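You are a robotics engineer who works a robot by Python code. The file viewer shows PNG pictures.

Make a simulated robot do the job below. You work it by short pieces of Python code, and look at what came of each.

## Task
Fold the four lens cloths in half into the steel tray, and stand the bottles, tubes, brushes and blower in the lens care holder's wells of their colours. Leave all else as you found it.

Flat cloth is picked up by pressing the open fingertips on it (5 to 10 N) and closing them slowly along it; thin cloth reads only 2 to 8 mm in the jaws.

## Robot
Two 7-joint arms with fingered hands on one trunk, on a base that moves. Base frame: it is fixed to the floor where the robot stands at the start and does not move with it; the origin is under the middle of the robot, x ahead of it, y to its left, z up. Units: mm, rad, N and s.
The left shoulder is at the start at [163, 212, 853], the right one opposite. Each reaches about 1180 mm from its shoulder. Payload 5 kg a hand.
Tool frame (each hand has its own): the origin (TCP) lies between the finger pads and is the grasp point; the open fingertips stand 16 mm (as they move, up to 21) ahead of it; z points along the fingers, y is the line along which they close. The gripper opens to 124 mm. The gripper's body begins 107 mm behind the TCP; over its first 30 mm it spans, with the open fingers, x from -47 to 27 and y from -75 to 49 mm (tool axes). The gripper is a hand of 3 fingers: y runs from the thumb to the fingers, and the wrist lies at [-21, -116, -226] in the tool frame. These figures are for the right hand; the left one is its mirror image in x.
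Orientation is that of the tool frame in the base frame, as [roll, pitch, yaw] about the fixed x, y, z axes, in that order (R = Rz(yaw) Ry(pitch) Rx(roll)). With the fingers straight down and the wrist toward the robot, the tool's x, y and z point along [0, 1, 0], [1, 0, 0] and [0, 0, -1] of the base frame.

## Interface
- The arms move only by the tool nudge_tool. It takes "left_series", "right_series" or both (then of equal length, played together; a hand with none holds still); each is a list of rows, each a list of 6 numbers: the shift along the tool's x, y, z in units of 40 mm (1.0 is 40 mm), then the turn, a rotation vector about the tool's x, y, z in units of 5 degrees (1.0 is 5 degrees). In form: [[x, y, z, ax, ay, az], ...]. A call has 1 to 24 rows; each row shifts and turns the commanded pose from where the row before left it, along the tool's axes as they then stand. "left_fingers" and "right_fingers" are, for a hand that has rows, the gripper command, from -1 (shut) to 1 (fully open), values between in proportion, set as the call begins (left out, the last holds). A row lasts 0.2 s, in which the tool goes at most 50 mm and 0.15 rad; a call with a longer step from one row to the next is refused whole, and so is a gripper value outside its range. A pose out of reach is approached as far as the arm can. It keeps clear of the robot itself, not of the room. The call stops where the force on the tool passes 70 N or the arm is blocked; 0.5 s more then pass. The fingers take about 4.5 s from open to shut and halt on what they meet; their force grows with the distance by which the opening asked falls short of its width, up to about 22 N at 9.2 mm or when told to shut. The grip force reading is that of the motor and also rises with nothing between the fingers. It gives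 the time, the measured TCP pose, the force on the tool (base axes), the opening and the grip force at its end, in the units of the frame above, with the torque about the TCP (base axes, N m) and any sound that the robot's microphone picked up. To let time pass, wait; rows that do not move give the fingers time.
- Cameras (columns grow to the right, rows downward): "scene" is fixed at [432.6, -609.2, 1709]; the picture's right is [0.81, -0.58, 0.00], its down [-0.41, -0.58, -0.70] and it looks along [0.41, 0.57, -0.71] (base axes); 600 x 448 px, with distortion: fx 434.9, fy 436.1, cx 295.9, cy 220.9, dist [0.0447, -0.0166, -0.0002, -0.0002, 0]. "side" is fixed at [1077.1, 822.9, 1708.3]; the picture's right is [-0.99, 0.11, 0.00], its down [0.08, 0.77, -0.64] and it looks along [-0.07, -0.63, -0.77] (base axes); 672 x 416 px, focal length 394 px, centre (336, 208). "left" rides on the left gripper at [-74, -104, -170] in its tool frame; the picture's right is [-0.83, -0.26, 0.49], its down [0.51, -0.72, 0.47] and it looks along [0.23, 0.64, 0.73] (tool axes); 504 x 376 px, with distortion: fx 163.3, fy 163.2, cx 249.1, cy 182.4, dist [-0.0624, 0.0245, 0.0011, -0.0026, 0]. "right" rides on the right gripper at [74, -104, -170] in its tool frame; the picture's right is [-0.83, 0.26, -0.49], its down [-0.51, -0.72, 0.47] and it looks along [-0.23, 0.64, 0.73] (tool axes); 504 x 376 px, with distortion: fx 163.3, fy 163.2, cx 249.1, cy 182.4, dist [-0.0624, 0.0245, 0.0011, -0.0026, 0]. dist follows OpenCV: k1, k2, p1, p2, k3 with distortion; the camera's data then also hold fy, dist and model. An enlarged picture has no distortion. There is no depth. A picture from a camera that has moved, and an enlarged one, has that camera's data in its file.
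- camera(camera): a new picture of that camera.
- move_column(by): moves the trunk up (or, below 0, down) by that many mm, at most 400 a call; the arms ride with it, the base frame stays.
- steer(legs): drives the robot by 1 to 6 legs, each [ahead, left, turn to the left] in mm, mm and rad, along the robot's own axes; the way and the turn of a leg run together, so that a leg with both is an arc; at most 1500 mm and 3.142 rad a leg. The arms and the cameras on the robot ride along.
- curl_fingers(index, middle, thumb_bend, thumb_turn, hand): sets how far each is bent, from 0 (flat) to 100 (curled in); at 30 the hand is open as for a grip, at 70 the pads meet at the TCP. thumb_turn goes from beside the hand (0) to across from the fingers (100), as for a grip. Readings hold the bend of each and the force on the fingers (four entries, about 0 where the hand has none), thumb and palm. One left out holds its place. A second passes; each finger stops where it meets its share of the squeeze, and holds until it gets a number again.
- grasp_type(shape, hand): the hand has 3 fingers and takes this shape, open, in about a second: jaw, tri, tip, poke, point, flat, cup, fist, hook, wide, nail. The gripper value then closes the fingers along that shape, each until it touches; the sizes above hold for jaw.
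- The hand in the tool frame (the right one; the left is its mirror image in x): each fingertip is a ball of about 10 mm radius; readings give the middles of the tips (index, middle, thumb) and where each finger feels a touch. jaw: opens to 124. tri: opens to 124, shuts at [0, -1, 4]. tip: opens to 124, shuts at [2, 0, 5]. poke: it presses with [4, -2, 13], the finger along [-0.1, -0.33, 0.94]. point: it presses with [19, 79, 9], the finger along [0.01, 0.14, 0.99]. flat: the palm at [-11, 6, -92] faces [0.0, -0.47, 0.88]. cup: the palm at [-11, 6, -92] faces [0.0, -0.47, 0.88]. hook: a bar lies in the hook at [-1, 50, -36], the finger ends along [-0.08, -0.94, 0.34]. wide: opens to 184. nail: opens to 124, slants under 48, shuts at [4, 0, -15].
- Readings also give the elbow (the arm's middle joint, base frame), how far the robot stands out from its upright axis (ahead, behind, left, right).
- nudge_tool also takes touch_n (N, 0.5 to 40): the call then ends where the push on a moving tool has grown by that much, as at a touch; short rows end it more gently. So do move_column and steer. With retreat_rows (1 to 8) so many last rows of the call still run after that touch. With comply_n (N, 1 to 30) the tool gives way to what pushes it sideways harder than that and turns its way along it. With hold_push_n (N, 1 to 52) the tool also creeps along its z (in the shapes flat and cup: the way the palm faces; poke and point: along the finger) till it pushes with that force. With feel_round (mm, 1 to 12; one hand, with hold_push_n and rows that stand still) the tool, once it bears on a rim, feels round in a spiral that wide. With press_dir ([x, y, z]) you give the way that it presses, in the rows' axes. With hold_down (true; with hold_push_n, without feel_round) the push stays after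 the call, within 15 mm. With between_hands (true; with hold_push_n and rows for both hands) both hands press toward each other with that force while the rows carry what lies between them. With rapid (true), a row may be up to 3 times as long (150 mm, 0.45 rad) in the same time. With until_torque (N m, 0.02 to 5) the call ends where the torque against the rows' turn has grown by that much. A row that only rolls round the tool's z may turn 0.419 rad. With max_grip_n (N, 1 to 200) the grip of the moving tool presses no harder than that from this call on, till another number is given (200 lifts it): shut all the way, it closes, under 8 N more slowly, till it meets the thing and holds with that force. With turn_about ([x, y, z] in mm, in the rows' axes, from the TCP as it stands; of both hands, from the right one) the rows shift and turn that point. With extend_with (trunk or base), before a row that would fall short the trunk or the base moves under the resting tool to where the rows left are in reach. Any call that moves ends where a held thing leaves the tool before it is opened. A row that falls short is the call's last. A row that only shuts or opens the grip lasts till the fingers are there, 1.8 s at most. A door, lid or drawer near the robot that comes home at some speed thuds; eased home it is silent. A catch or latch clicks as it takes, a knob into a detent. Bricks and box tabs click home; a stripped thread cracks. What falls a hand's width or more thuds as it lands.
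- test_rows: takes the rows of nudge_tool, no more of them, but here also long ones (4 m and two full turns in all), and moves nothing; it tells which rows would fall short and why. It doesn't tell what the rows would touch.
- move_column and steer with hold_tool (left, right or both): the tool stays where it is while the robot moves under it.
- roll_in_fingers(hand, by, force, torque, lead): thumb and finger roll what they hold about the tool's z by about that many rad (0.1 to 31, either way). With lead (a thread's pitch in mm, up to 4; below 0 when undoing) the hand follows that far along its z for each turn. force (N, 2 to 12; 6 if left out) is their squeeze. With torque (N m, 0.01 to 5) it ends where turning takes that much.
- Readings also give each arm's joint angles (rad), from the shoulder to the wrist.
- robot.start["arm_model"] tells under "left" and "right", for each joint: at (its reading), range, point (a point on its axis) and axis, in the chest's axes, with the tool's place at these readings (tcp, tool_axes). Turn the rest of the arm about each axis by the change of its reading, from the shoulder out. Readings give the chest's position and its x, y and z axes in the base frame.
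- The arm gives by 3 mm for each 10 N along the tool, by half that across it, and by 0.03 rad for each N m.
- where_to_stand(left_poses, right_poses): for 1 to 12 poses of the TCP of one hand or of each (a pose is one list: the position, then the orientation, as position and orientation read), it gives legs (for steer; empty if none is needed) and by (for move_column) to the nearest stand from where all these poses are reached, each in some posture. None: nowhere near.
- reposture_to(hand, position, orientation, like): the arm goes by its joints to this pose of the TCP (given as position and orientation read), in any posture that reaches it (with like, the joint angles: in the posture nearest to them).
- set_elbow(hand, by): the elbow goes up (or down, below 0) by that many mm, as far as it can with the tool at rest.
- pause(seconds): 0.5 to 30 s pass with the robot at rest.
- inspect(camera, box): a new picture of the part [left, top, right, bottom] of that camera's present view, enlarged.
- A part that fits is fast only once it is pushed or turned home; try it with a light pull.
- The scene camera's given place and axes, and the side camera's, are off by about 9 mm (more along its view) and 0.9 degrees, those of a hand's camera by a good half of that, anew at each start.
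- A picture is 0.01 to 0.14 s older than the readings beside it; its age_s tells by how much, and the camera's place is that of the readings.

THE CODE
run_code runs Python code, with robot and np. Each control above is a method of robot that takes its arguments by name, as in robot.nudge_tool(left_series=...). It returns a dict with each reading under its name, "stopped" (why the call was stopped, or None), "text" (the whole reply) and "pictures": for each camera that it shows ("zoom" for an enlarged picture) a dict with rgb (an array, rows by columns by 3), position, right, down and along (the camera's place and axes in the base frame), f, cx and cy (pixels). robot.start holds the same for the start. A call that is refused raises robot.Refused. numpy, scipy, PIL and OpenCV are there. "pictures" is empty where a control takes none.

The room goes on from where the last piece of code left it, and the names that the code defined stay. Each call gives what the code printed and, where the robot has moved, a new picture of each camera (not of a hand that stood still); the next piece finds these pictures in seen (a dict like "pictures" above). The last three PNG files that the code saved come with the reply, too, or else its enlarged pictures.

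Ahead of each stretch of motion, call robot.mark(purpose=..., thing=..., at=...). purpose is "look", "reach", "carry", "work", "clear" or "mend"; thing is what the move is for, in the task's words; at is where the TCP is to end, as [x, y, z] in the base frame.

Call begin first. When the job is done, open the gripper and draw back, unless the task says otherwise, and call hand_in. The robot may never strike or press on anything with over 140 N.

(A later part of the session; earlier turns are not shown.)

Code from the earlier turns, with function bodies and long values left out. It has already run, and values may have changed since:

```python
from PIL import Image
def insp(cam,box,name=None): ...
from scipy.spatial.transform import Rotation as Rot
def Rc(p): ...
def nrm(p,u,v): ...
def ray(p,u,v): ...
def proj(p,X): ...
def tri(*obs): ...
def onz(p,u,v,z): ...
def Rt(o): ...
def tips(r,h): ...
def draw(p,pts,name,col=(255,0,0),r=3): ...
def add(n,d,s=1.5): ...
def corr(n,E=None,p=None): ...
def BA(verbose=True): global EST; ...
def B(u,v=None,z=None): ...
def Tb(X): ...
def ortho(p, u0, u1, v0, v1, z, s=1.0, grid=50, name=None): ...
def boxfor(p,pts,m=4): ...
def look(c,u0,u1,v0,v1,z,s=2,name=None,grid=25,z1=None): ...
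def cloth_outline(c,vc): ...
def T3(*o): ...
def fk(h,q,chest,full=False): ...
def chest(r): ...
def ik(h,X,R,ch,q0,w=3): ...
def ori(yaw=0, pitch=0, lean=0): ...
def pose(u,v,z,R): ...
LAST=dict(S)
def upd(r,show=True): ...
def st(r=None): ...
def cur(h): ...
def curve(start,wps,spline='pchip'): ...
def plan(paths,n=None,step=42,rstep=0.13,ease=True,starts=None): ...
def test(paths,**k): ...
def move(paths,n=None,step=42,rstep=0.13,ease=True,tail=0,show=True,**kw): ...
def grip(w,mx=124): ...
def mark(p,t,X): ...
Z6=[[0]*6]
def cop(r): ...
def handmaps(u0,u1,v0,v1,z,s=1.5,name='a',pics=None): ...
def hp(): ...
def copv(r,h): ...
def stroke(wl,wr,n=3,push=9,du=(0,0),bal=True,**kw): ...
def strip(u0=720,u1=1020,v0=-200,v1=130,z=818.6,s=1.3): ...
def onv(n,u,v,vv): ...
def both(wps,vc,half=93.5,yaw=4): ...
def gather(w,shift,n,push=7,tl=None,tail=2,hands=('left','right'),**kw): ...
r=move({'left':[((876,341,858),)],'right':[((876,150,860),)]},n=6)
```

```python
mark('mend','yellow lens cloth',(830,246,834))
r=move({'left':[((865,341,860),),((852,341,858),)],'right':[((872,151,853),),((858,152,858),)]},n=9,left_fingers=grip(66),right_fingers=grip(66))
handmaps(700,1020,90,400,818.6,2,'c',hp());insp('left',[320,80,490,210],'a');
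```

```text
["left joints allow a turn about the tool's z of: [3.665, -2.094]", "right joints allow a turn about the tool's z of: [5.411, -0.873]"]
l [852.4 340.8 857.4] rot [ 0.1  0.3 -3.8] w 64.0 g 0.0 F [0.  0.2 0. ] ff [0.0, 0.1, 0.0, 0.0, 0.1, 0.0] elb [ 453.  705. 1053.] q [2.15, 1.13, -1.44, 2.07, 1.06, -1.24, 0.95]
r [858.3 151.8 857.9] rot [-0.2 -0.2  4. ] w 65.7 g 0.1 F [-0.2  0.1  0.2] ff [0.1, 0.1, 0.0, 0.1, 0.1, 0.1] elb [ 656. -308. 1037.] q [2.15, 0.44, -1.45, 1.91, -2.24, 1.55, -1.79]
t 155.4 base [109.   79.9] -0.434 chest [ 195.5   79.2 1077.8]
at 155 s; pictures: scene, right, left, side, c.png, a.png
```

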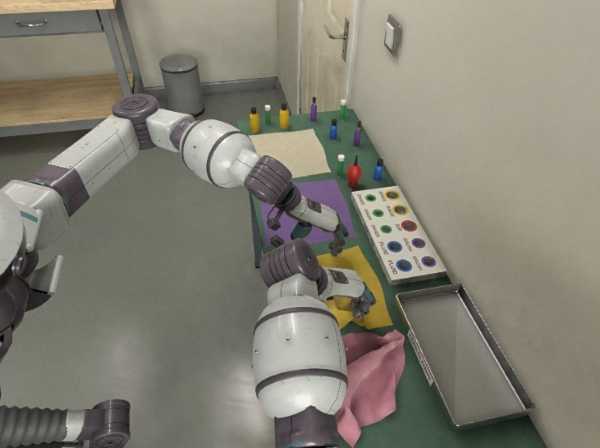

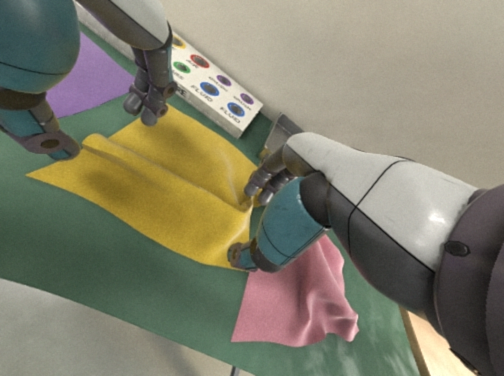

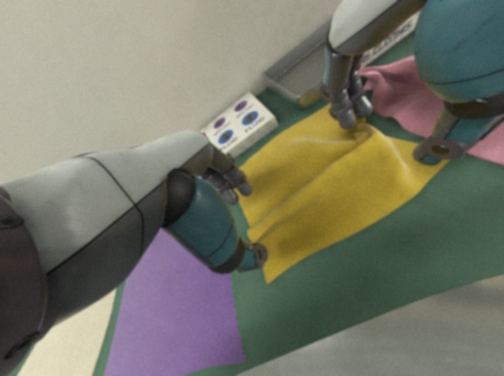

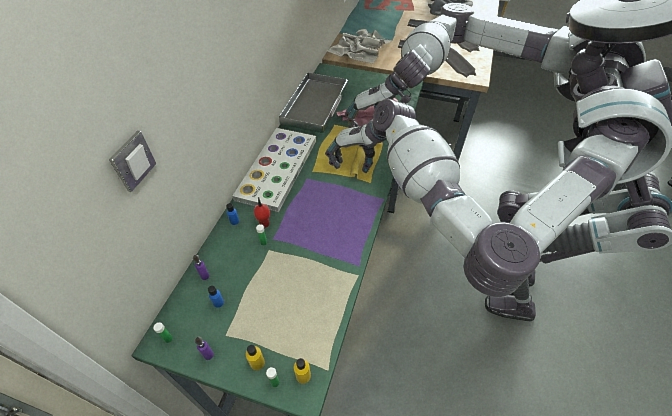

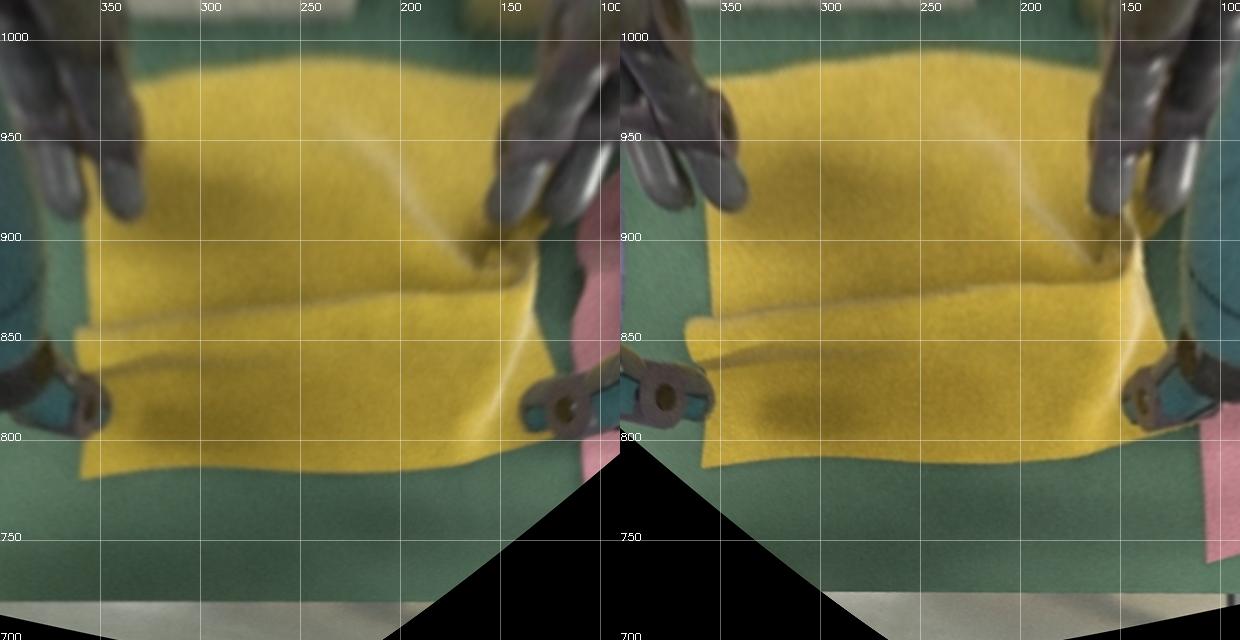

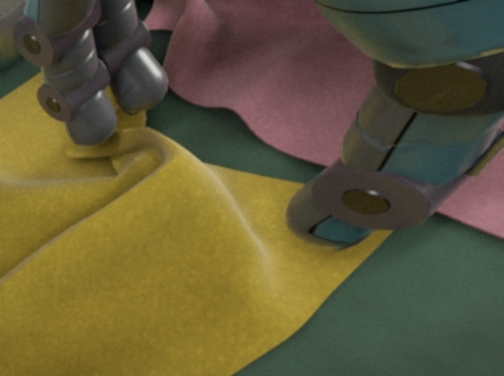

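```python
r=move({'left':[((848,329,850),ori(-8,0,0)),((848,329,836),)],'right':[((865,154,852),ori(8,0,0)),((865,154,837.5),)]},n=5,show=False)
r=stroke(66,66,n=5,push=7,bal=False)
r=gather(124,-22,8,push=7,tail=4)
handmaps(700,1020,90,400,818.6,2,'c',hp());insp('left',[300,70,490,230],'a');
```

```text
l [847.7 328.5 833.5] w66 g0 cop [-36.  -1.   7.] ry 0.1 tips [42, 42, -43] | r [864.7 154.6 835.5] w66 g0 cop [ 20. -15.   7.] ry -0.3 tips [43, 42, -44] 
l [828.2 328.7 831.2] w115 g0 cop [70.  0.  7.] tips [71, 70, -73] | r [844.6 154.  833.7] w117 g0 cop [66. -4.  8.] tips [70, 70, -74]
at 164 s; pictures: scene, right, left, side, c.png, a.png
```

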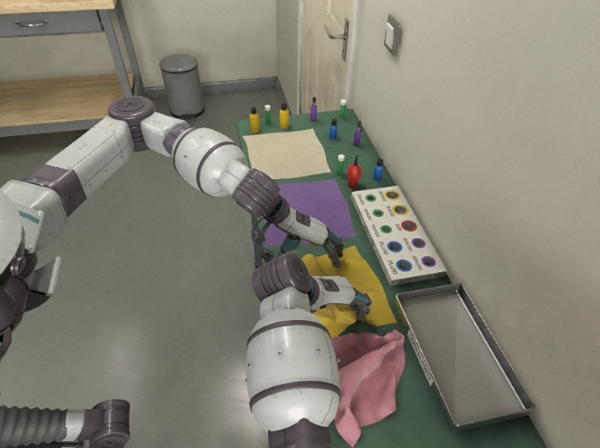

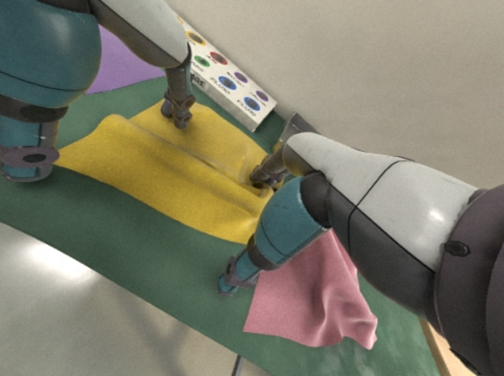

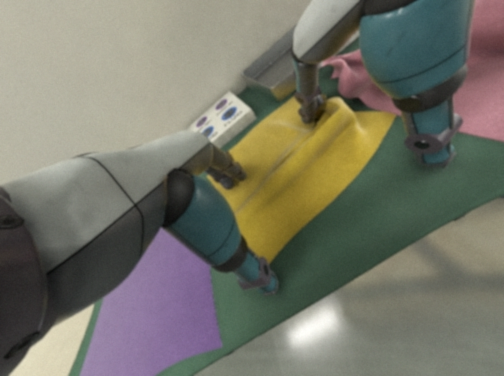

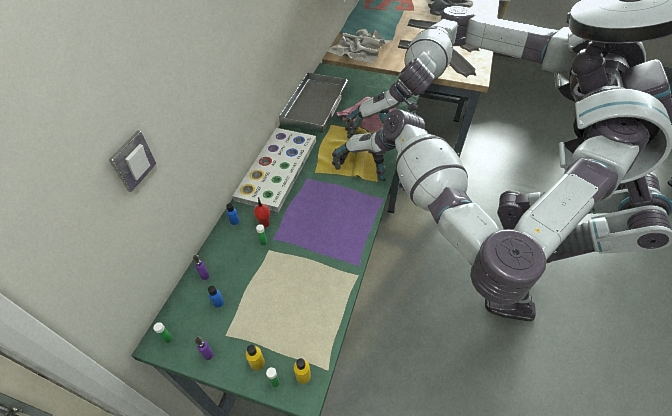

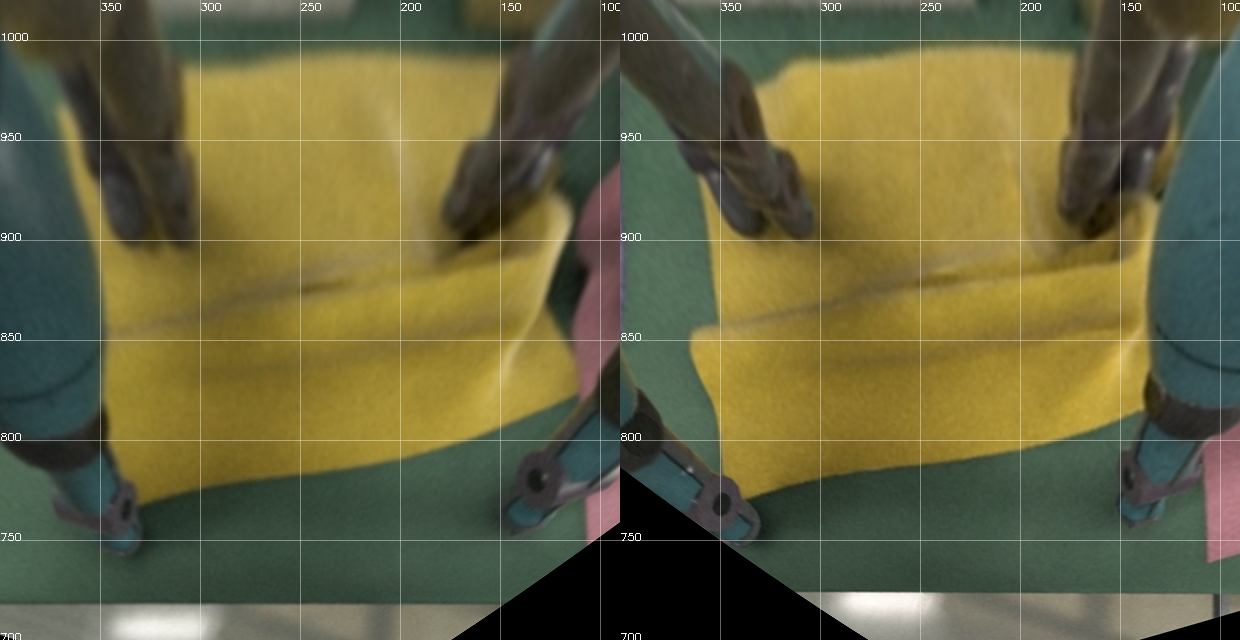

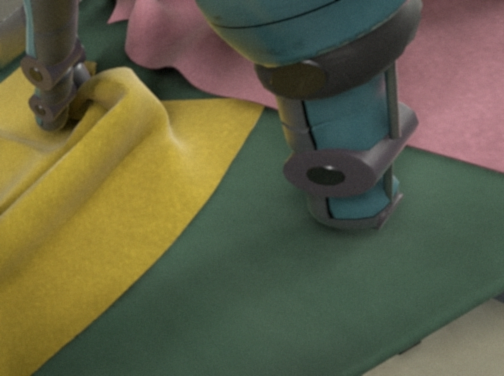

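```python
def attip(p,R,off):
    # TCP position (table frame) that puts tool point off at p
    return np.array(p,float)-Tb(R@np.array(off,float))
FT=lambda h:(4 if h=='left' else -4,40,5)
def ftp(h,p,yaw,pitch,lean=0):
    R=ori(yaw,pitch,lean);return (attip(p,R,FT(h)),R)
pa={'left':[ftp('left',(800,328,860),-6,-4),ftp('left',(795,326,833),-6,-4),ftp('left',(725,333,833),-6,-4),((712,330,828),ori(-4,50,0)),((800,330,1100),ori(-4,35,0))],
    'right':[ftp('right',(850,147,868),6,-4),ftp('right',(834,146,835),6,-4),ftp('right',(725,149,835),6,-4),((712,152,828),ori(4,50,0)),((800,152,1100),ori(4,35,0))]}
test(pa,step=80,rstep=.25)
ch=chest(LAST)
for h,v in(('left',330),('right',152)):
    q,e=ik(h,B(712,v,828),ori(0,50),ch,LAST[h+'_joint angles']);print(h,q.round(2).tolist(),e,Tb(fk(h,q,ch,True)[2][3]))
```

```text
12 rows: left hand would fall short: row 5, 6, 7, 8, 9, 10, 11 (row 5: joint 4 at its end (1 is at the shoulder); short by 4.0 mm and 0.209 rad; another posture of the arm reaches the last pose; with extend_with the robot looks for a place from which the rows are in reach)
left fingertips at the last pose, as now bent (base frame): [[919.0, -70.0, 1132.0], [932.0, -49.0, 1131.0], [817.0, -5.0, 1054.0]]
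right fingertips at the last pose, as now bent (base frame): [[854.0, -210.0, 1131.0], [847.0, -232.0, 1133.0], [739.0, -174.0, 1054.0]]
left [1.63, 1.37, -1.63, 2.51, -0.69, -1.22, 1.86] 34.049067774397756 [320.6 751.9 992.2]
right [2.74, -0.21, -2.45, 2.38, -2.6, 1.96, -0.31] 1.3142761049640443 [ 625.8  -13.8 1272. ]
at 166 s; pictures: scene, right, side
```

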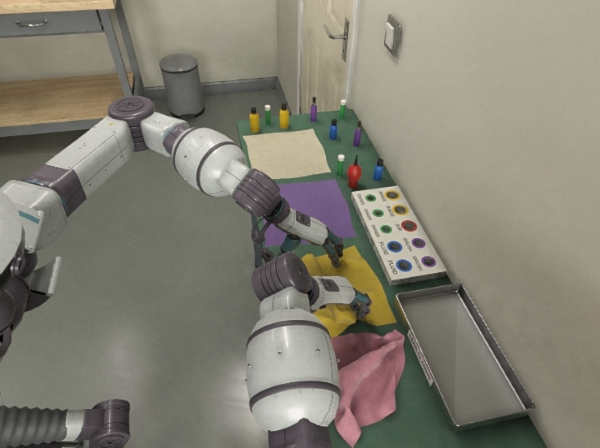

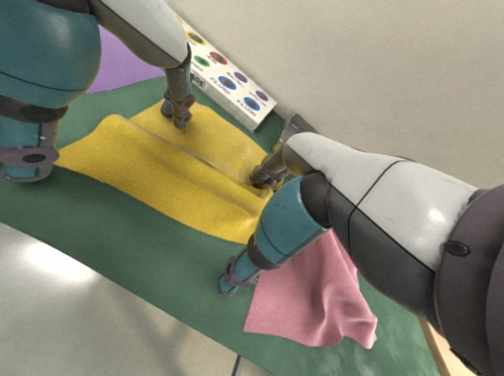

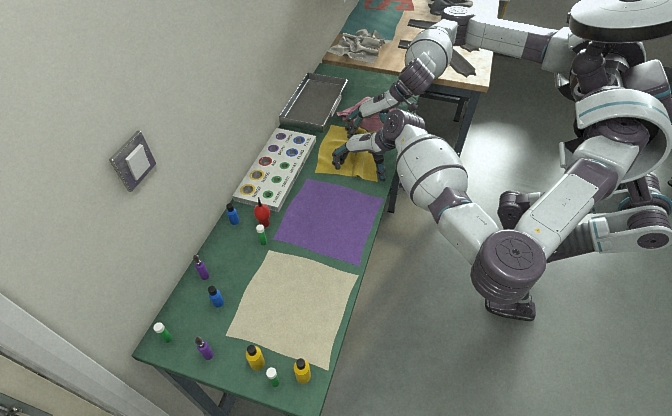

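```python
cp,cR=chest(LAST)
def chest_at(ub,vb):
    return cp+B(ub-109,vb-79.9,0),cR
def sim(h,poses,ch,q=None):
    q=np.array(q if q is not None else LAST[h+'_joint angles']);prev=None
    for (X,R) in poses:
        for k in range(1,5):
            if prev is None: Xi,Ri=X,R
            else:
                Xi=np.array(prev[0])+(np.array(X)-prev[0])*k/4;Ri=Rot.from_rotvec(Rot.from_matrix(R@prev[1].T).as_rotvec()*k/4).as_matrix()@prev[1]
            q,e=ik(h,B(Xi),Ri,ch,q,w=1.5)
            if prev is None: break
        prev=(np.array(X,float),R);print('   ',h[0],np.round(X),q.round(2).tolist(),round(e,1),Tb(fk(h,q,ch,True)[2][3]).round())
for ub in(0,-50):
    print(ub)
    for h,s in(('left',1),('right',-1)):
        sim(h,[((760,240+s*92,835),ori(-4*s,0)),((712,240+s*92,828),ori(-4*s,50)),((850,200+s*92,1100),ori(-4*s,35)),((1025,24+s*92,1060),ori(-4*s,30)),((1120,24+s*92,955),ori(-4*s,30)),((1035,24+s*92,870),ori(-4*s,25)),((712,-30+s*92,828),ori(-4*s,50))],chest_at(ub,120))
```

```text
0
    l [760 332 835] [2.12, 1.02, -1.46, 2.04, 0.99, -1.25, 1.03] 0.0 [ 384.  718. 1042.]
    l [712 332 828] [1.66, 1.21, -1.46, 2.38, -0.45, -1.13, 1.7] 0.1 [279. 764. 962.]
    l [ 850  292 1100] [2.22, 0.93, -1.22, 2.03, 0.64, -1.22, 1.09] 0.0 [ 417.  693. 1078.]
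    l [1025  116 1060] [2.2, 0.41, -1.25, 1.42, 0.56, -1.15, 0.99] 0.0 [ 556.  488. 1067.]
    l [1120  116  955] [2.09, 0.28, -1.25, 1.08, 0.48, -0.9, 0.93] 0.0 [ 570.  428. 1018.]
    l [1035  116  870] [1.97, 0.4, -1.27, 1.38, 0.43, -1.05, 1.04] 0.0 [547. 482. 966.]
    l [712  62 828] [1.48, 0.51, -1.29, 2.24, -0.51, -1.51, 1.28] 0.0 [433. 530. 780.]
    r [760 148 835] [2.23, 0.53, -1.6, 1.93, -2.2, 1.4, -1.76] 0.0 [ 529. -309. 1071.]
    r [712 148 828] [2.75, -0.0, -2.57, 2.26, -2.86, 1.71, -0.45] 12.5 [ 528.  -75. 1283.]
    r [ 850  108 1100] [2.55, 0.63, -1.63, 1.96, -2.51, 1.28, -1.7] 0.0 [ 485. -348. 1196.]
    r [1025  -68 1060] [2.43, 0.72, -1.61, 1.49, -2.33, 0.85, -2.13] 0.0 [ 474. -383. 1144.]
    r [1120  -68  955] [2.36, 0.55, -1.78, 1.16, -2.34, 0.59, -2.08] 0.0 [ 521. -317. 1118.]
    r [1035  -68  870] [2.3, 0.69, -1.78, 1.45, -2.48, 0.72, -1.93] 0.1 [ 490. -372. 1090.]
    r [ 712 -122  828] [0.63, 0.32, 0.07, 2.36, -2.86, 0.81, -3.0] 16.9 [ 128. -246.  612.]
-50
    l [760 332 835] [2.12, 0.96, -1.46, 1.9, 1.01, -1.22, 0.96] 0.0 [ 359.  699. 1041.]
    l [712 332 828] [1.66, 1.15, -1.41, 2.27, -0.4, -1.06, 1.68] 0.0 [251. 752. 951.]
    l [ 850  292 1100] [2.21, 0.87, -1.23, 1.9, 0.64, -1.15, 1.04] 0.0 [ 388.  673. 1076.]
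    l [1025  116 1060] [2.2, 0.34, -1.23, 1.23, 0.57, -1.06, 0.91] 0.0 [ 516.  455. 1069.]
    l [1120  116  955] [2.12, 0.17, -1.24, 0.8, 0.54, -0.77, 0.81] 0.0 [ 530.  373. 1032.]
    l [1035  116  870] [1.99, 0.32, -1.25, 1.18, 0.46, -0.95, 0.96] 0.0 [509. 445. 973.]
    l [712  62 828] [1.55, 0.51, -1.3, 2.14, -0.45, -1.44, 1.34] 0.0 [402. 532. 805.]
    r [760 148 835] [2.22, 0.5, -1.58, 1.79, -2.19, 1.35, -1.85] 0.0 [ 486. -294. 1066.]
    r [712 148 828] [2.75, 0.02, -2.57, 2.15, -2.86, 1.6, -0.5] 19.4 [ 479.  -86. 1282.]
    r [ 850  108 1100] [2.55, 0.59, -1.66, 1.83, -2.5, 1.18, -1.73] 0.0 [ 445. -332. 1199.]
    r [1025  -68 1060] [2.44, 0.63, -1.65, 1.3, -2.26, 0.77, -2.2] 0.0 [ 447. -349. 1151.]
    r [1120  -68  955] [2.35, 0.43, -1.82, 0.9, -2.16, 0.49, -2.25] 0.0 [ 496. -263. 1117.]
    r [1035  -68  870] [2.31, 0.59, -1.82, 1.25, -2.39, 0.62, -2.01] 0.0 [ 464. -334. 1093.]
    r [ 712 -122  828] [0.73, 0.33, 0.03, 2.25, -2.86, 0.79, -3.0] 18.0 [ 124. -249.  618.]
at 166 s; pictures: none, as the robot has not moved
```

```python
r=move({'left':[((828,330,865),),((850,380,915),ori(-6,-2,0))],'right':[((845,152,870),),((860,90,1010),ori(6,0,0))]},left_fingers=grip(60),right_fingers=grip(60),show=False)
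r=upd(robot.steer(legs=[[-125,40,0]]))
ch=chest(LAST);q=np.array(LAST['right_joint angles']);q2=q+[0,0,0,0,np.pi,0,np.pi];q2[5]*=-1
X,R=(790,120,985),ori(6,0,0)
q2,e=ik('right',B(X),R,ch,q2);print(q2.round(2).tolist(),e)
for t in np.linspace(0,1,7): print(Tb(fk('right',q+(q2-q)*t,ch)[0]))
```

```text
l [724.  420.1 909.2] rot [-0.2  3.3 -5.7] w 60.4 g 0.1 F [-0.1  0.4 -0.6] ff [0.0, 0.0, 0.1, 0.0, 0.0, 0.0] elb [ 310.  756. 1070.] q [2.21, 1.17, -1.39, 2.01, 1.24, -1.3, 0.78]
r [ 735.5  129.5 1004.3] rot [0.2 1.4 5.6] w 60.0 g 0.0 F [0.1 0.  0.1] ff [0.1, 0.0, 0.0, 0.0, 0.0, 0.1] elb [ 506. -311. 1110.] q [2.3, 0.54, -1.31, 1.88, -2.0, 1.62, -1.97]
t 172.3 base [-19.4 122.1] -0.445 chest [  68.9  119.9 1078.1]
[2.33, 0.54, -1.41, 1.78, 1.13, -1.48, 1.11] 0.018689862490876574
[ 735.8  129.1 1004.1]
[ 651.5  282.9 1057.2]
[ 640.1  347.6 1202.1]
[ 741.8  319.4 1295.1]
[ 859.4  247.4 1247.2]
[ 882.   177.5 1106.8]
[790. 120. 985.]
at 172 s; pictures: scene, right, left, side
```

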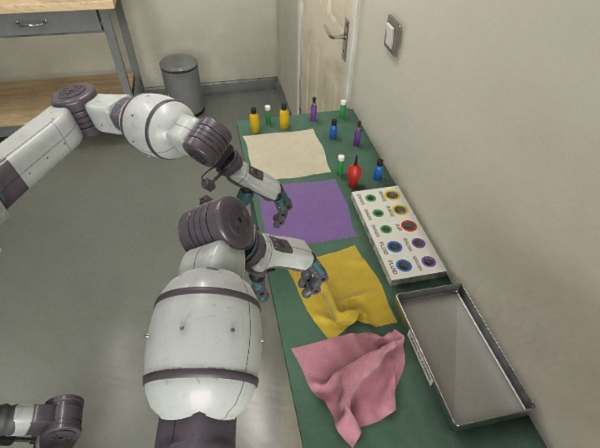

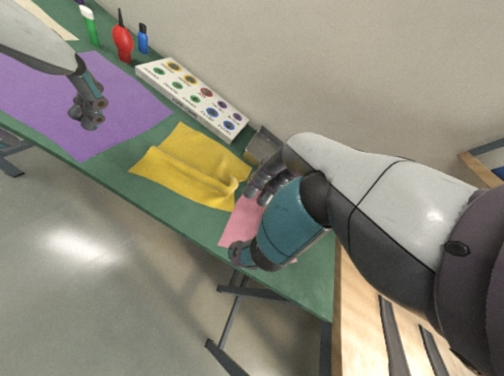

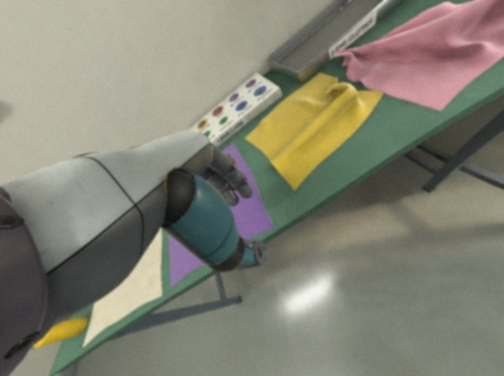

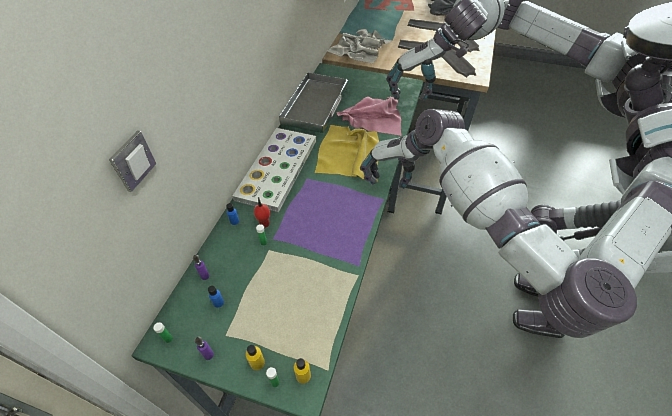

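```python
X,R=(790,60,985),ori(6,0,0)
q2,e=ik('right',B(X),R,ch,q2)
try:
    p6=pose(*X,R);r=upd(robot.reposture_to(hand='right',position=p6[:3],orientation=p6[3:],like=q2.tolist()))
except robot.Refused as e: print('refused',e)
```

```text
l [723.2 419.9 909.7] rot [-0.2  3.3 -5.7] w 60.4 g 0.1 F [0.1 0.4 0. ] ff [0.1, 0.0, 0.0, 0.0, 0.0, 0.1] elb [ 309.  756. 1071.] q [2.21, 1.17, -1.39, 2.01, 1.24, -1.29, 0.78]
r [789.6  59.8 984.9] rot [-0.   0.   6.2] w 60.0 g 0.0 F [-0.2 -0.1  0.5] ff [0.0, 0.0, 0.0, 0.1, 0.0, 0.1] elb [ 481. -356. 1101.] q [2.28, 0.65, -1.35, 1.82, 1.13, -1.48, 1.03]
t 179.0 base [-19.6 122.2] -0.445 chest [  68.   120.2 1078.8]
at 179 s; pictures: scene, right, side
```

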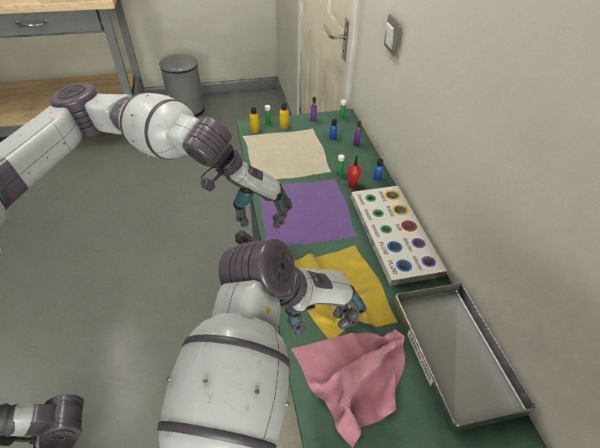

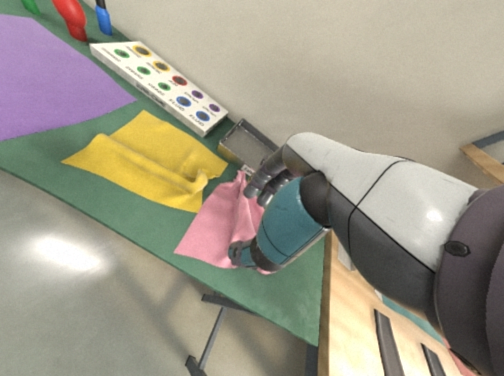

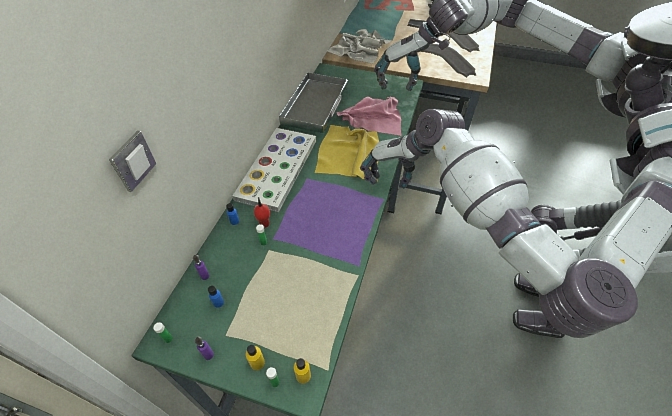

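```python
p,a=look('d',700,1190,-150,400,818.6,1.6);p,b=look('d',980,1190,-150,200,851,2.5);p,c=look('s',980,1190,-150,200,851,2.5)
Image.fromarray(a).save('a.png');Image.fromarray(np.hstack([b,c])).save('b.png')
handmaps(700,1020,60,400,818.6,2,'c',hp())
pa={'left':[ftp('left',(800,328,860),-6,-4),ftp('left',(795,326,833),-6,-4),ftp('left',(725,333,833),-6,-4),((712,330,828),ori(-4,50,0)),((800,330,1100),ori(-4,35,0))],
    'right':[ftp('right',(850,147,868),6,-4),ftp('right',(834,146,835),6,-4),ftp('right',(725,149,835),6,-4),((712,152,828),ori(4,50,0)),((800,152,1100),ori(4,35,0))]}
test(pa,step=80,rstep=.25)
```

```text
13 rows: every row is in reach
left fingertips at the last pose, as now bent (base frame): [[892.0, -56.0, 1118.0], [904.0, -36.0, 1119.0], [838.0, -18.0, 1073.0]]
right fingertips at the last pose, as now bent (base frame): [[828.0, -199.0, 1119.0], [819.0, -221.0, 1118.0], [762.0, -184.0, 1073.0]]
at 179 s; pictures: scene, side, a.png, b.png, c.png
```

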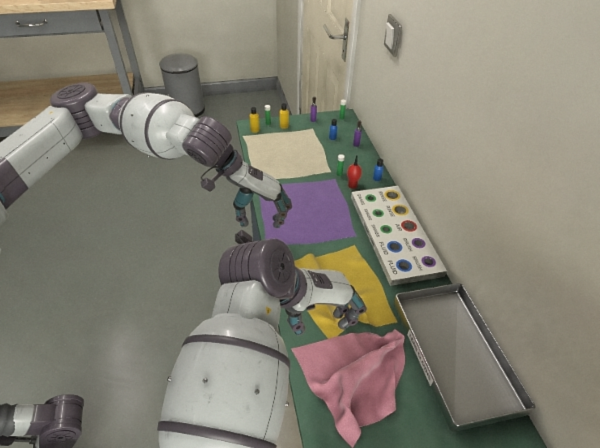

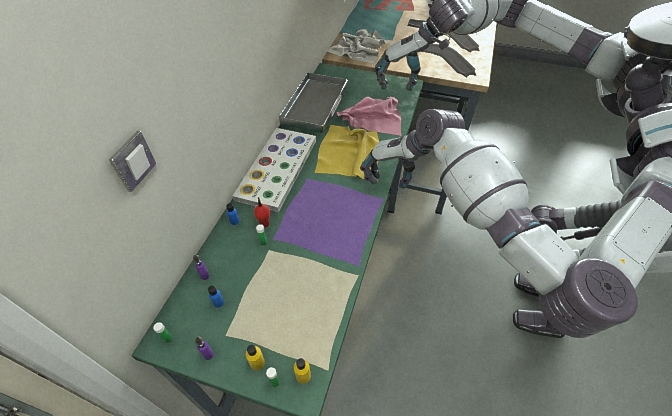

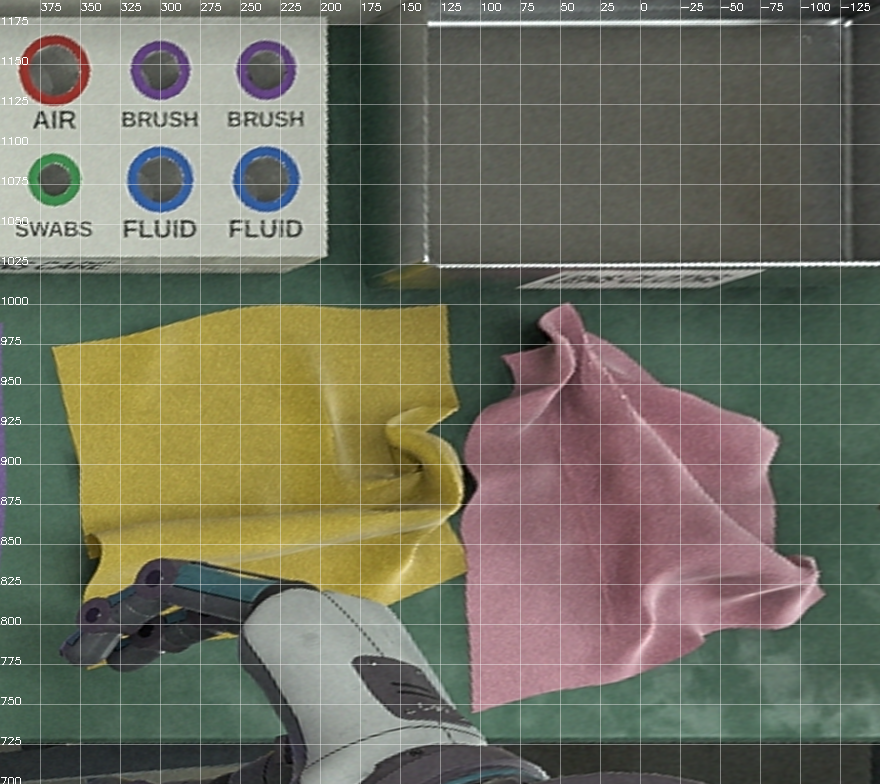

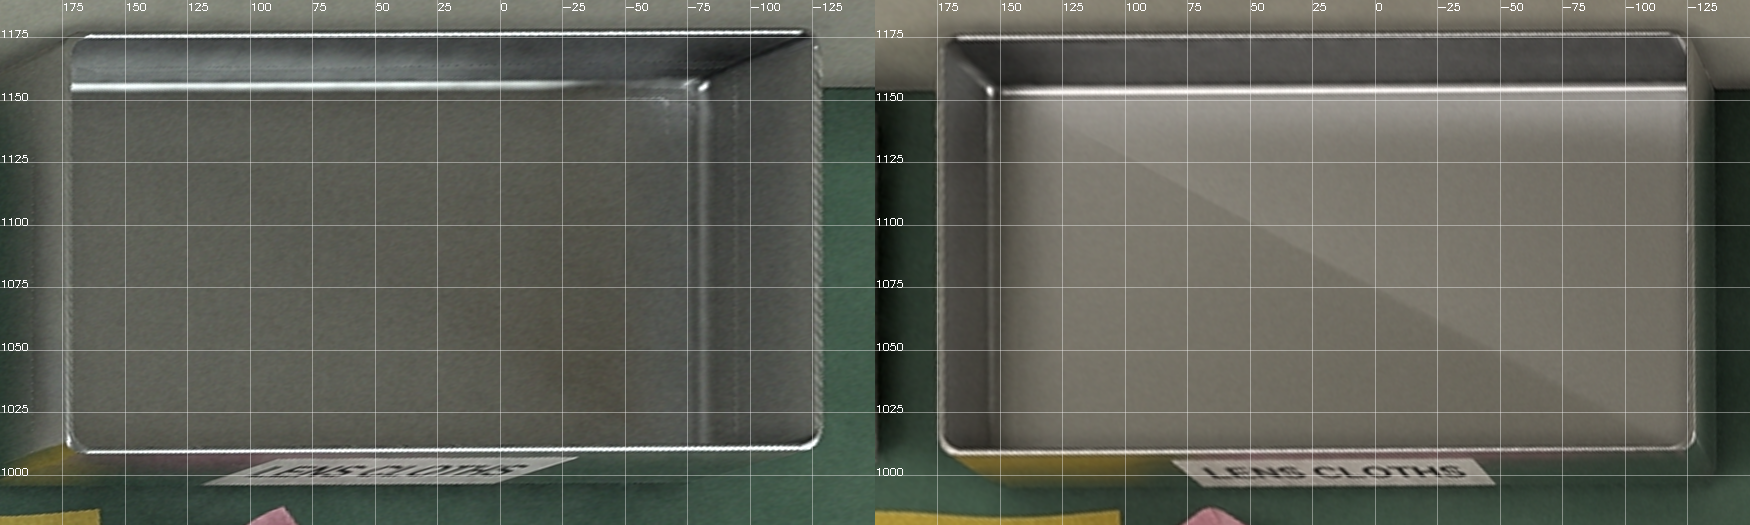

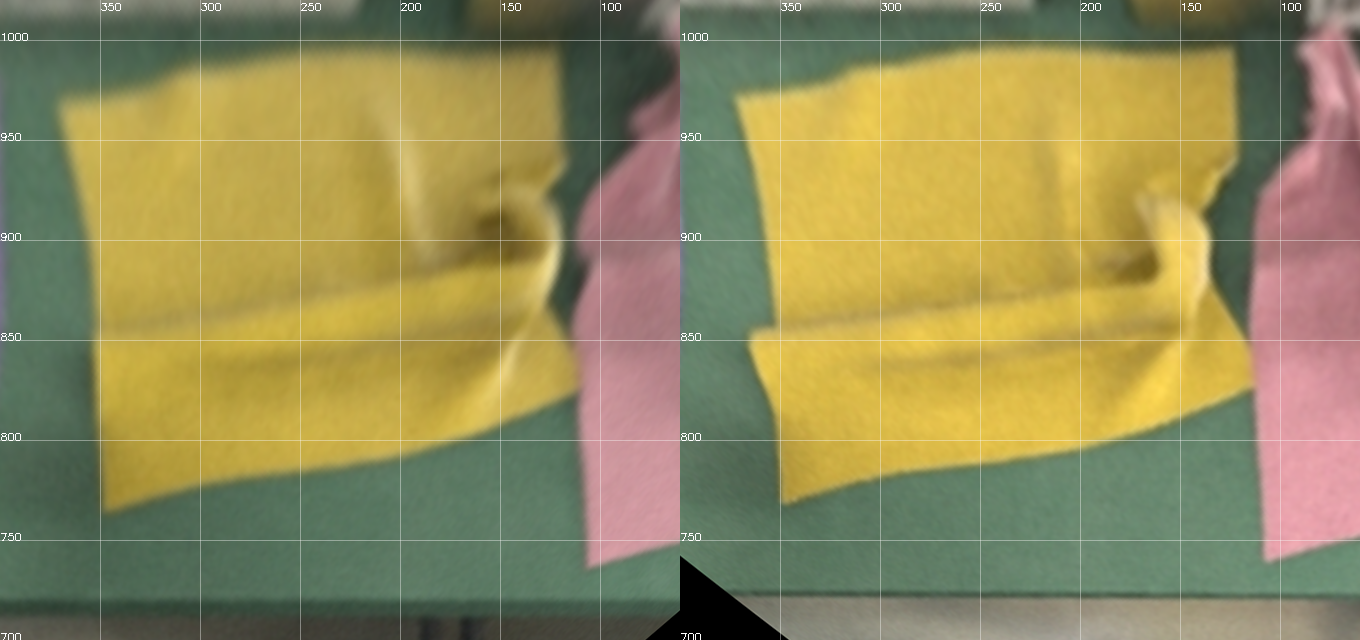

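```python
mark('reach','yellow lens cloth',(785,236,838))
r=move({'left':[ftp('left',(805,325,865),-4,-4),ftp('left',(807,321,832),-4,-4)],'right':[ftp('right',(838,143,872),14,-4),ftp('right',(840,147,834),14,-4)]},show=False)
r=upd(robot.nudge_tool(left_series=Z6*5,right_series=Z6*5,hold_push_n=4),False)
def ftnow(h): return Tb(tips(LAST,h))[:2].mean(0)
for h in('left','right'): print(ftnow(h),np.round(copv(LAST,h)),LAST[h+'_finger forces'])
mark('work','yellow lens cloth',(685,243,836))
zl,zr=ftnow('left')[2],ftnow('right')[2]
r=move({'left':[ftp('left',(725,331,zl),-6,-4)],'right':[ftp('right',(725,155,zr),7,-4)]},step=12,hold_push_n=4)
for h in('left','right'): print(ftnow(h),np.round(copv(LAST,h)),LAST[h+'_finger forces'])
handmaps(660,1020,60,400,818.6,2,'c',hp());
```

```text
[806.8 320.7 827.8] [ 41. -23.   5.] [0.0, 0.0, 0.0, 0.0, 0.0, 0.1]
[840.7 147.6 830.5] [58. -1.  3.] [1.7, 0.0, 0.1, 0.1, 0.0, 0.1]
["left joints allow a turn about the tool's z of: [3.84, -2.094]", "right joints allow a turn about the tool's z of: [2.269, -4.014]"]
l [686.1 331.  836.1] rot [ 0.3  4.  -6. ] w 60.0 g 0.0 F [ 1.8 -1.   2.2] ff [0.0, 0.1, 0.0, 0.0, 0.0, 0.0] elb [ 348.  732. 1039.] q [2.09, 1.07, -1.41, 2.14, 1.06, -1.32, 1.01]
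r [685.9 154.3 837.5] rot [-0.2  4.1  7. ] w 60.0 g 0.0 F [-0.2 -0.1  0.2] ff [0.0, 0.0, 0.0, 0.1, 0.0, 0.0] elb [ 506. -311. 1022.] q [2.1, 0.54, -1.43, 2.02, 0.96, -1.55, 1.31]
t 184.9 base [-19.6 122.2] -0.445 chest [  68.1  119.9 1078.9]
[725.2 330.3 828.5] [ 42. -24.   2.] [0.0, 0.1, 0.0, 0.0, 0.0, 0.0]
[725.7 155.  830.3] [13.  0.  0.] [0.0, 0.0, 0.0, 0.1, 0.0, 0.0]
at 185 s; pictures: scene, right, left, side, c.png
```

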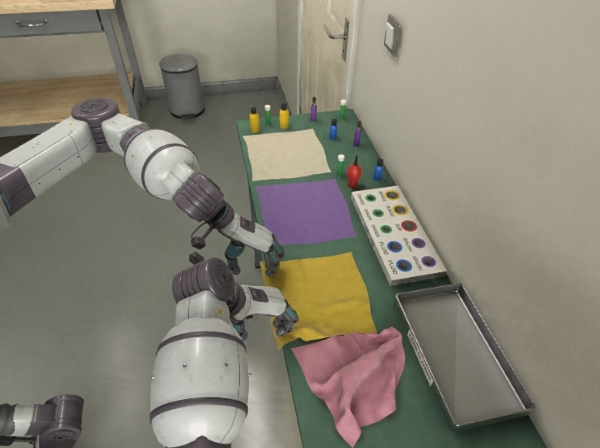

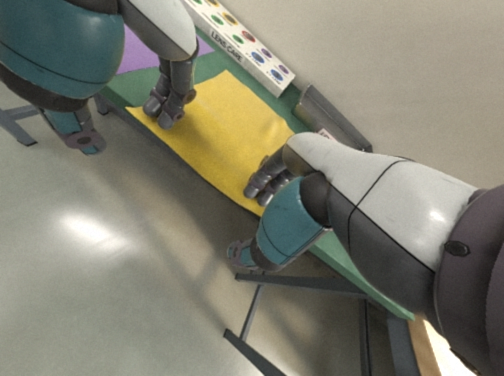

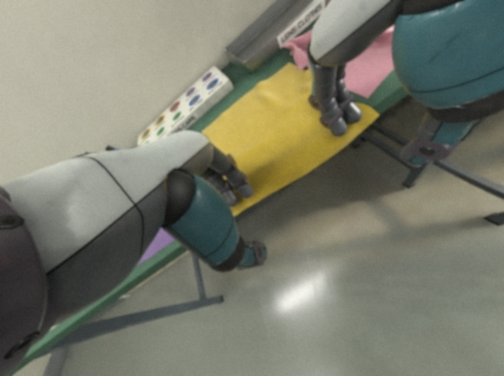

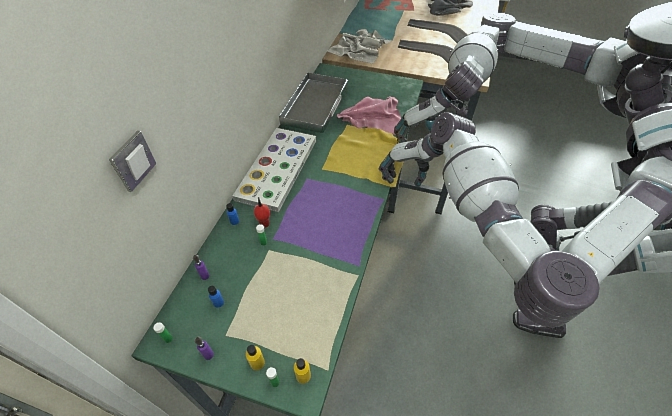

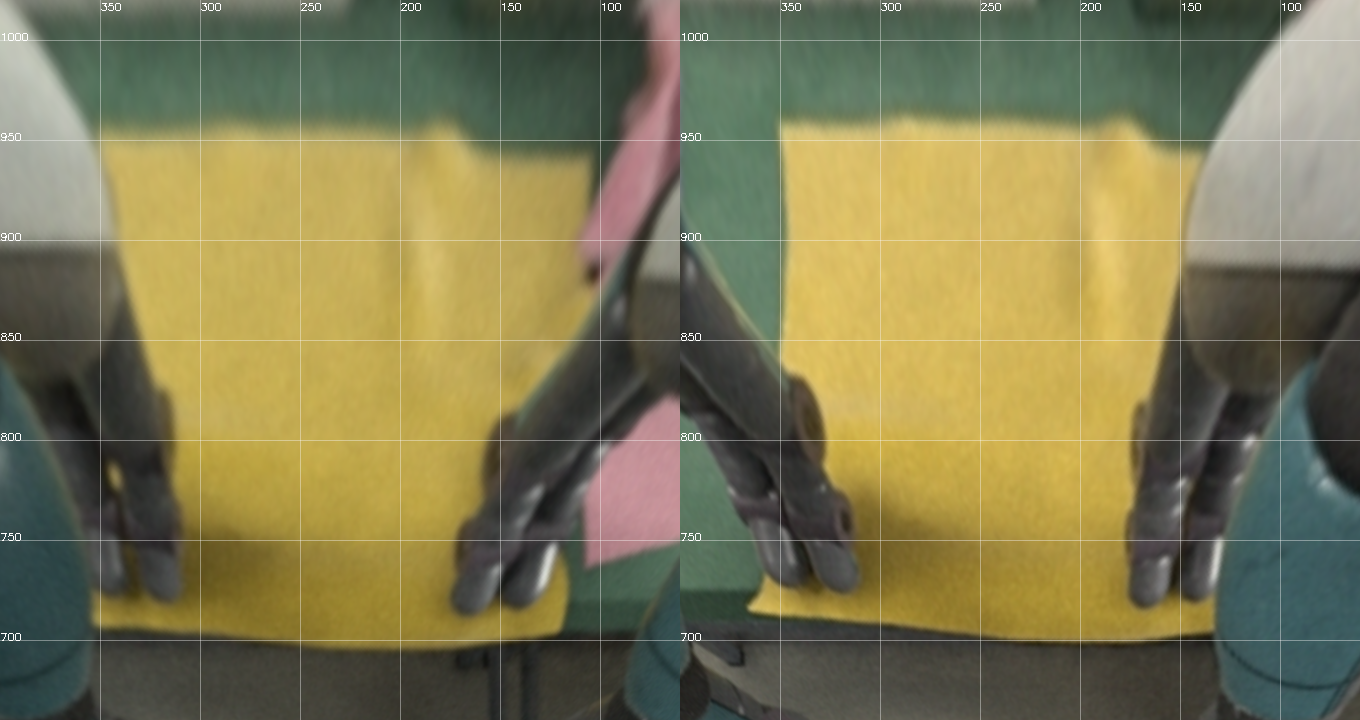

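```python
r=move({'left':[ftp('left',(730,330,835),-6,-4),ftp('left',(752,328,835),-6,-4),ftp('left',(753,328,829),-6,-4)],'right':[ftp('right',(730,153,836),7,-4),ftp('right',(744,148,836),7,-4),ftp('right',(745,147,831),7,-4)]},n=4,show=False)
r=upd(robot.nudge_tool(left_series=Z6*4,right_series=Z6*4,hold_push_n=5),False)
for h in('left','right'): print(ftnow(h),np.round(copv(LAST,h)),LAST[h+'_finger forces'])
zl,zr=ftnow('left')[2]-1,ftnow('right')[2]-1
r=move({'left':[ftp('left',(731,328,zl),-6,-4)],'right':[ftp('right',(733,147,zr),7,-4)]},n=4,hold_push_n=5,show=False)
for h in('left','right'): print(ftnow(h),np.round(copv(LAST,h)),LAST[h+'_finger forces'])
handmaps(660,800,60,400,818.6,2,'c',hp());insp('left',[290,80,420,190],'a');insp('right',[100,70,230,180],'b');
```

```text
[751.3 327.1 828.7] [ 48. -26.   6.] [0.2, 0.0, 0.0, 0.1, 0.0, 0.0]
[744.8 146.7 830.5] [ 58. -24.   5.] [0.4, 0.0, 0.0, 0.1, 0.0, 0.0]
[731.8 328.6 829. ] [ 31. -49.   3.] [3.3, 0.0, 0.1, 0.0, 0.1, 0.0]
[731.4 147.4 830.9] [ 49. -11.   4.] [0.0, 0.0, 0.0, 0.0, 0.0, 0.0]
at 189 s; pictures: scene, right, left, side, c.png, a.png, b.png
```

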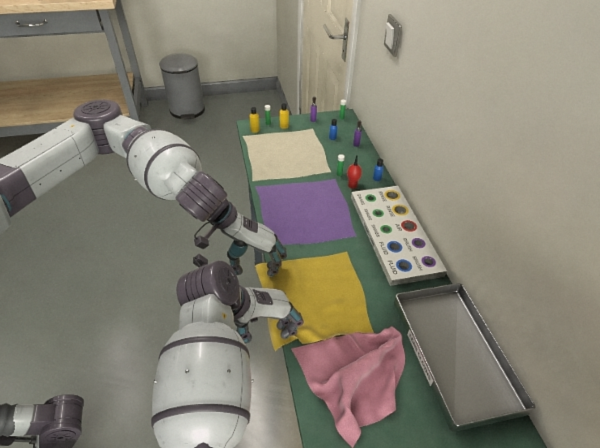

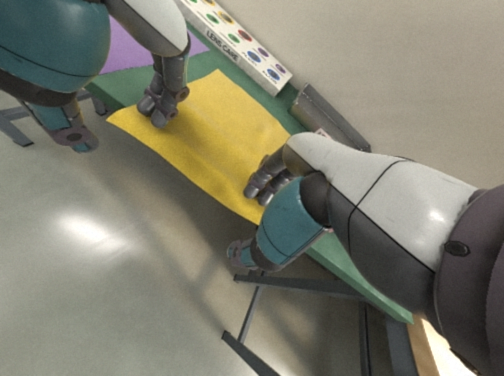

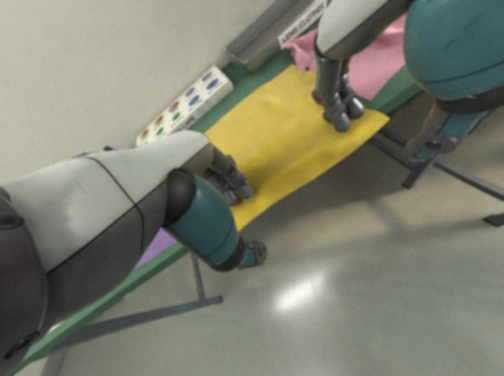

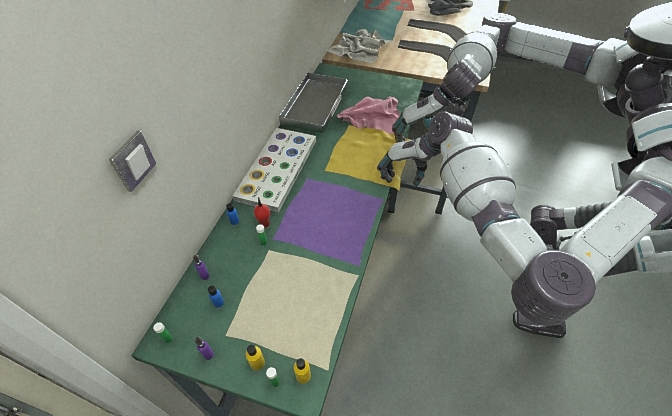

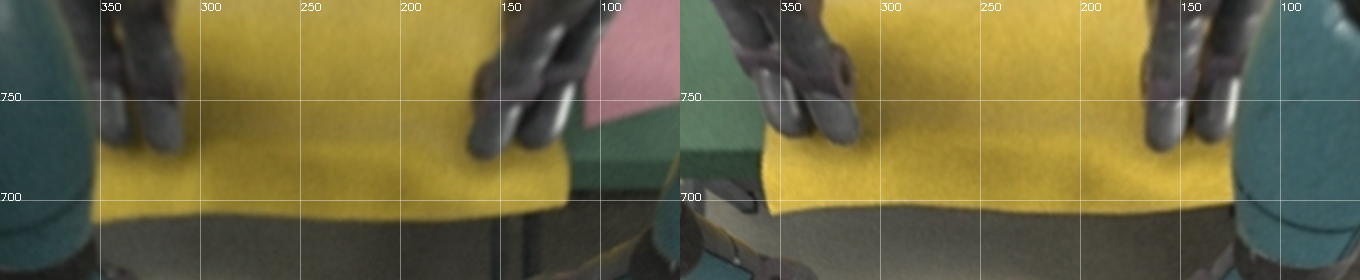

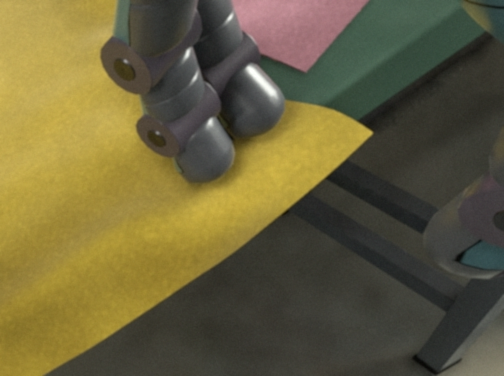

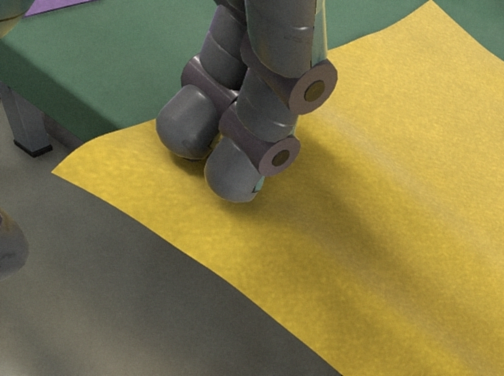

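```python
mark('reach','yellow lens cloth',(709,238,827))
r=move({'left':[((699,329,833),ori(-5,20,0)),((709,328,827),ori(-5,50,0))],'right':[((699,147,834),ori(6,20,0)),((709,148,828),ori(5,50,0))]})
insp('left',[290,60,470,210],'a');insp('scene',[235,240,315,360],'b');
```

```text
["left joints allow a turn about the tool's z of: [1.396, -1.571]", "right joints allow a turn about the tool's z of: [1.571, -2.094]"]
l [708.6 327.2 825.2] rot [ -0.1 -49.3  -4.7] w 59.9 g 0.0 F [-1.3 -2.5  0.7] ff [0.0, 0.1, 0.1, 0.0, 0.1, 0.1] elb [270. 760. 956.] q [1.65, 1.19, -1.43, 2.35, -0.42, -1.1, 1.68]
r [708.6 148.4 826.4] rot [ -0.1 -49.7   5.1] w 59.9 g 0.1 F [ 0.2 -0.6  0. ] ff [0.0, 0.1, 0.0, 0.0, 0.1, 0.1] elb [ 477. -334.  941.] q [1.93, 0.59, -1.73, 2.24, -0.33, -1.58, 1.67]
t 191.8 base [-19.6 122.1] -0.445 chest [  68.1  120.3 1078.1]
at 192 s; pictures: scene, right, left, side, a.png, b.png
```

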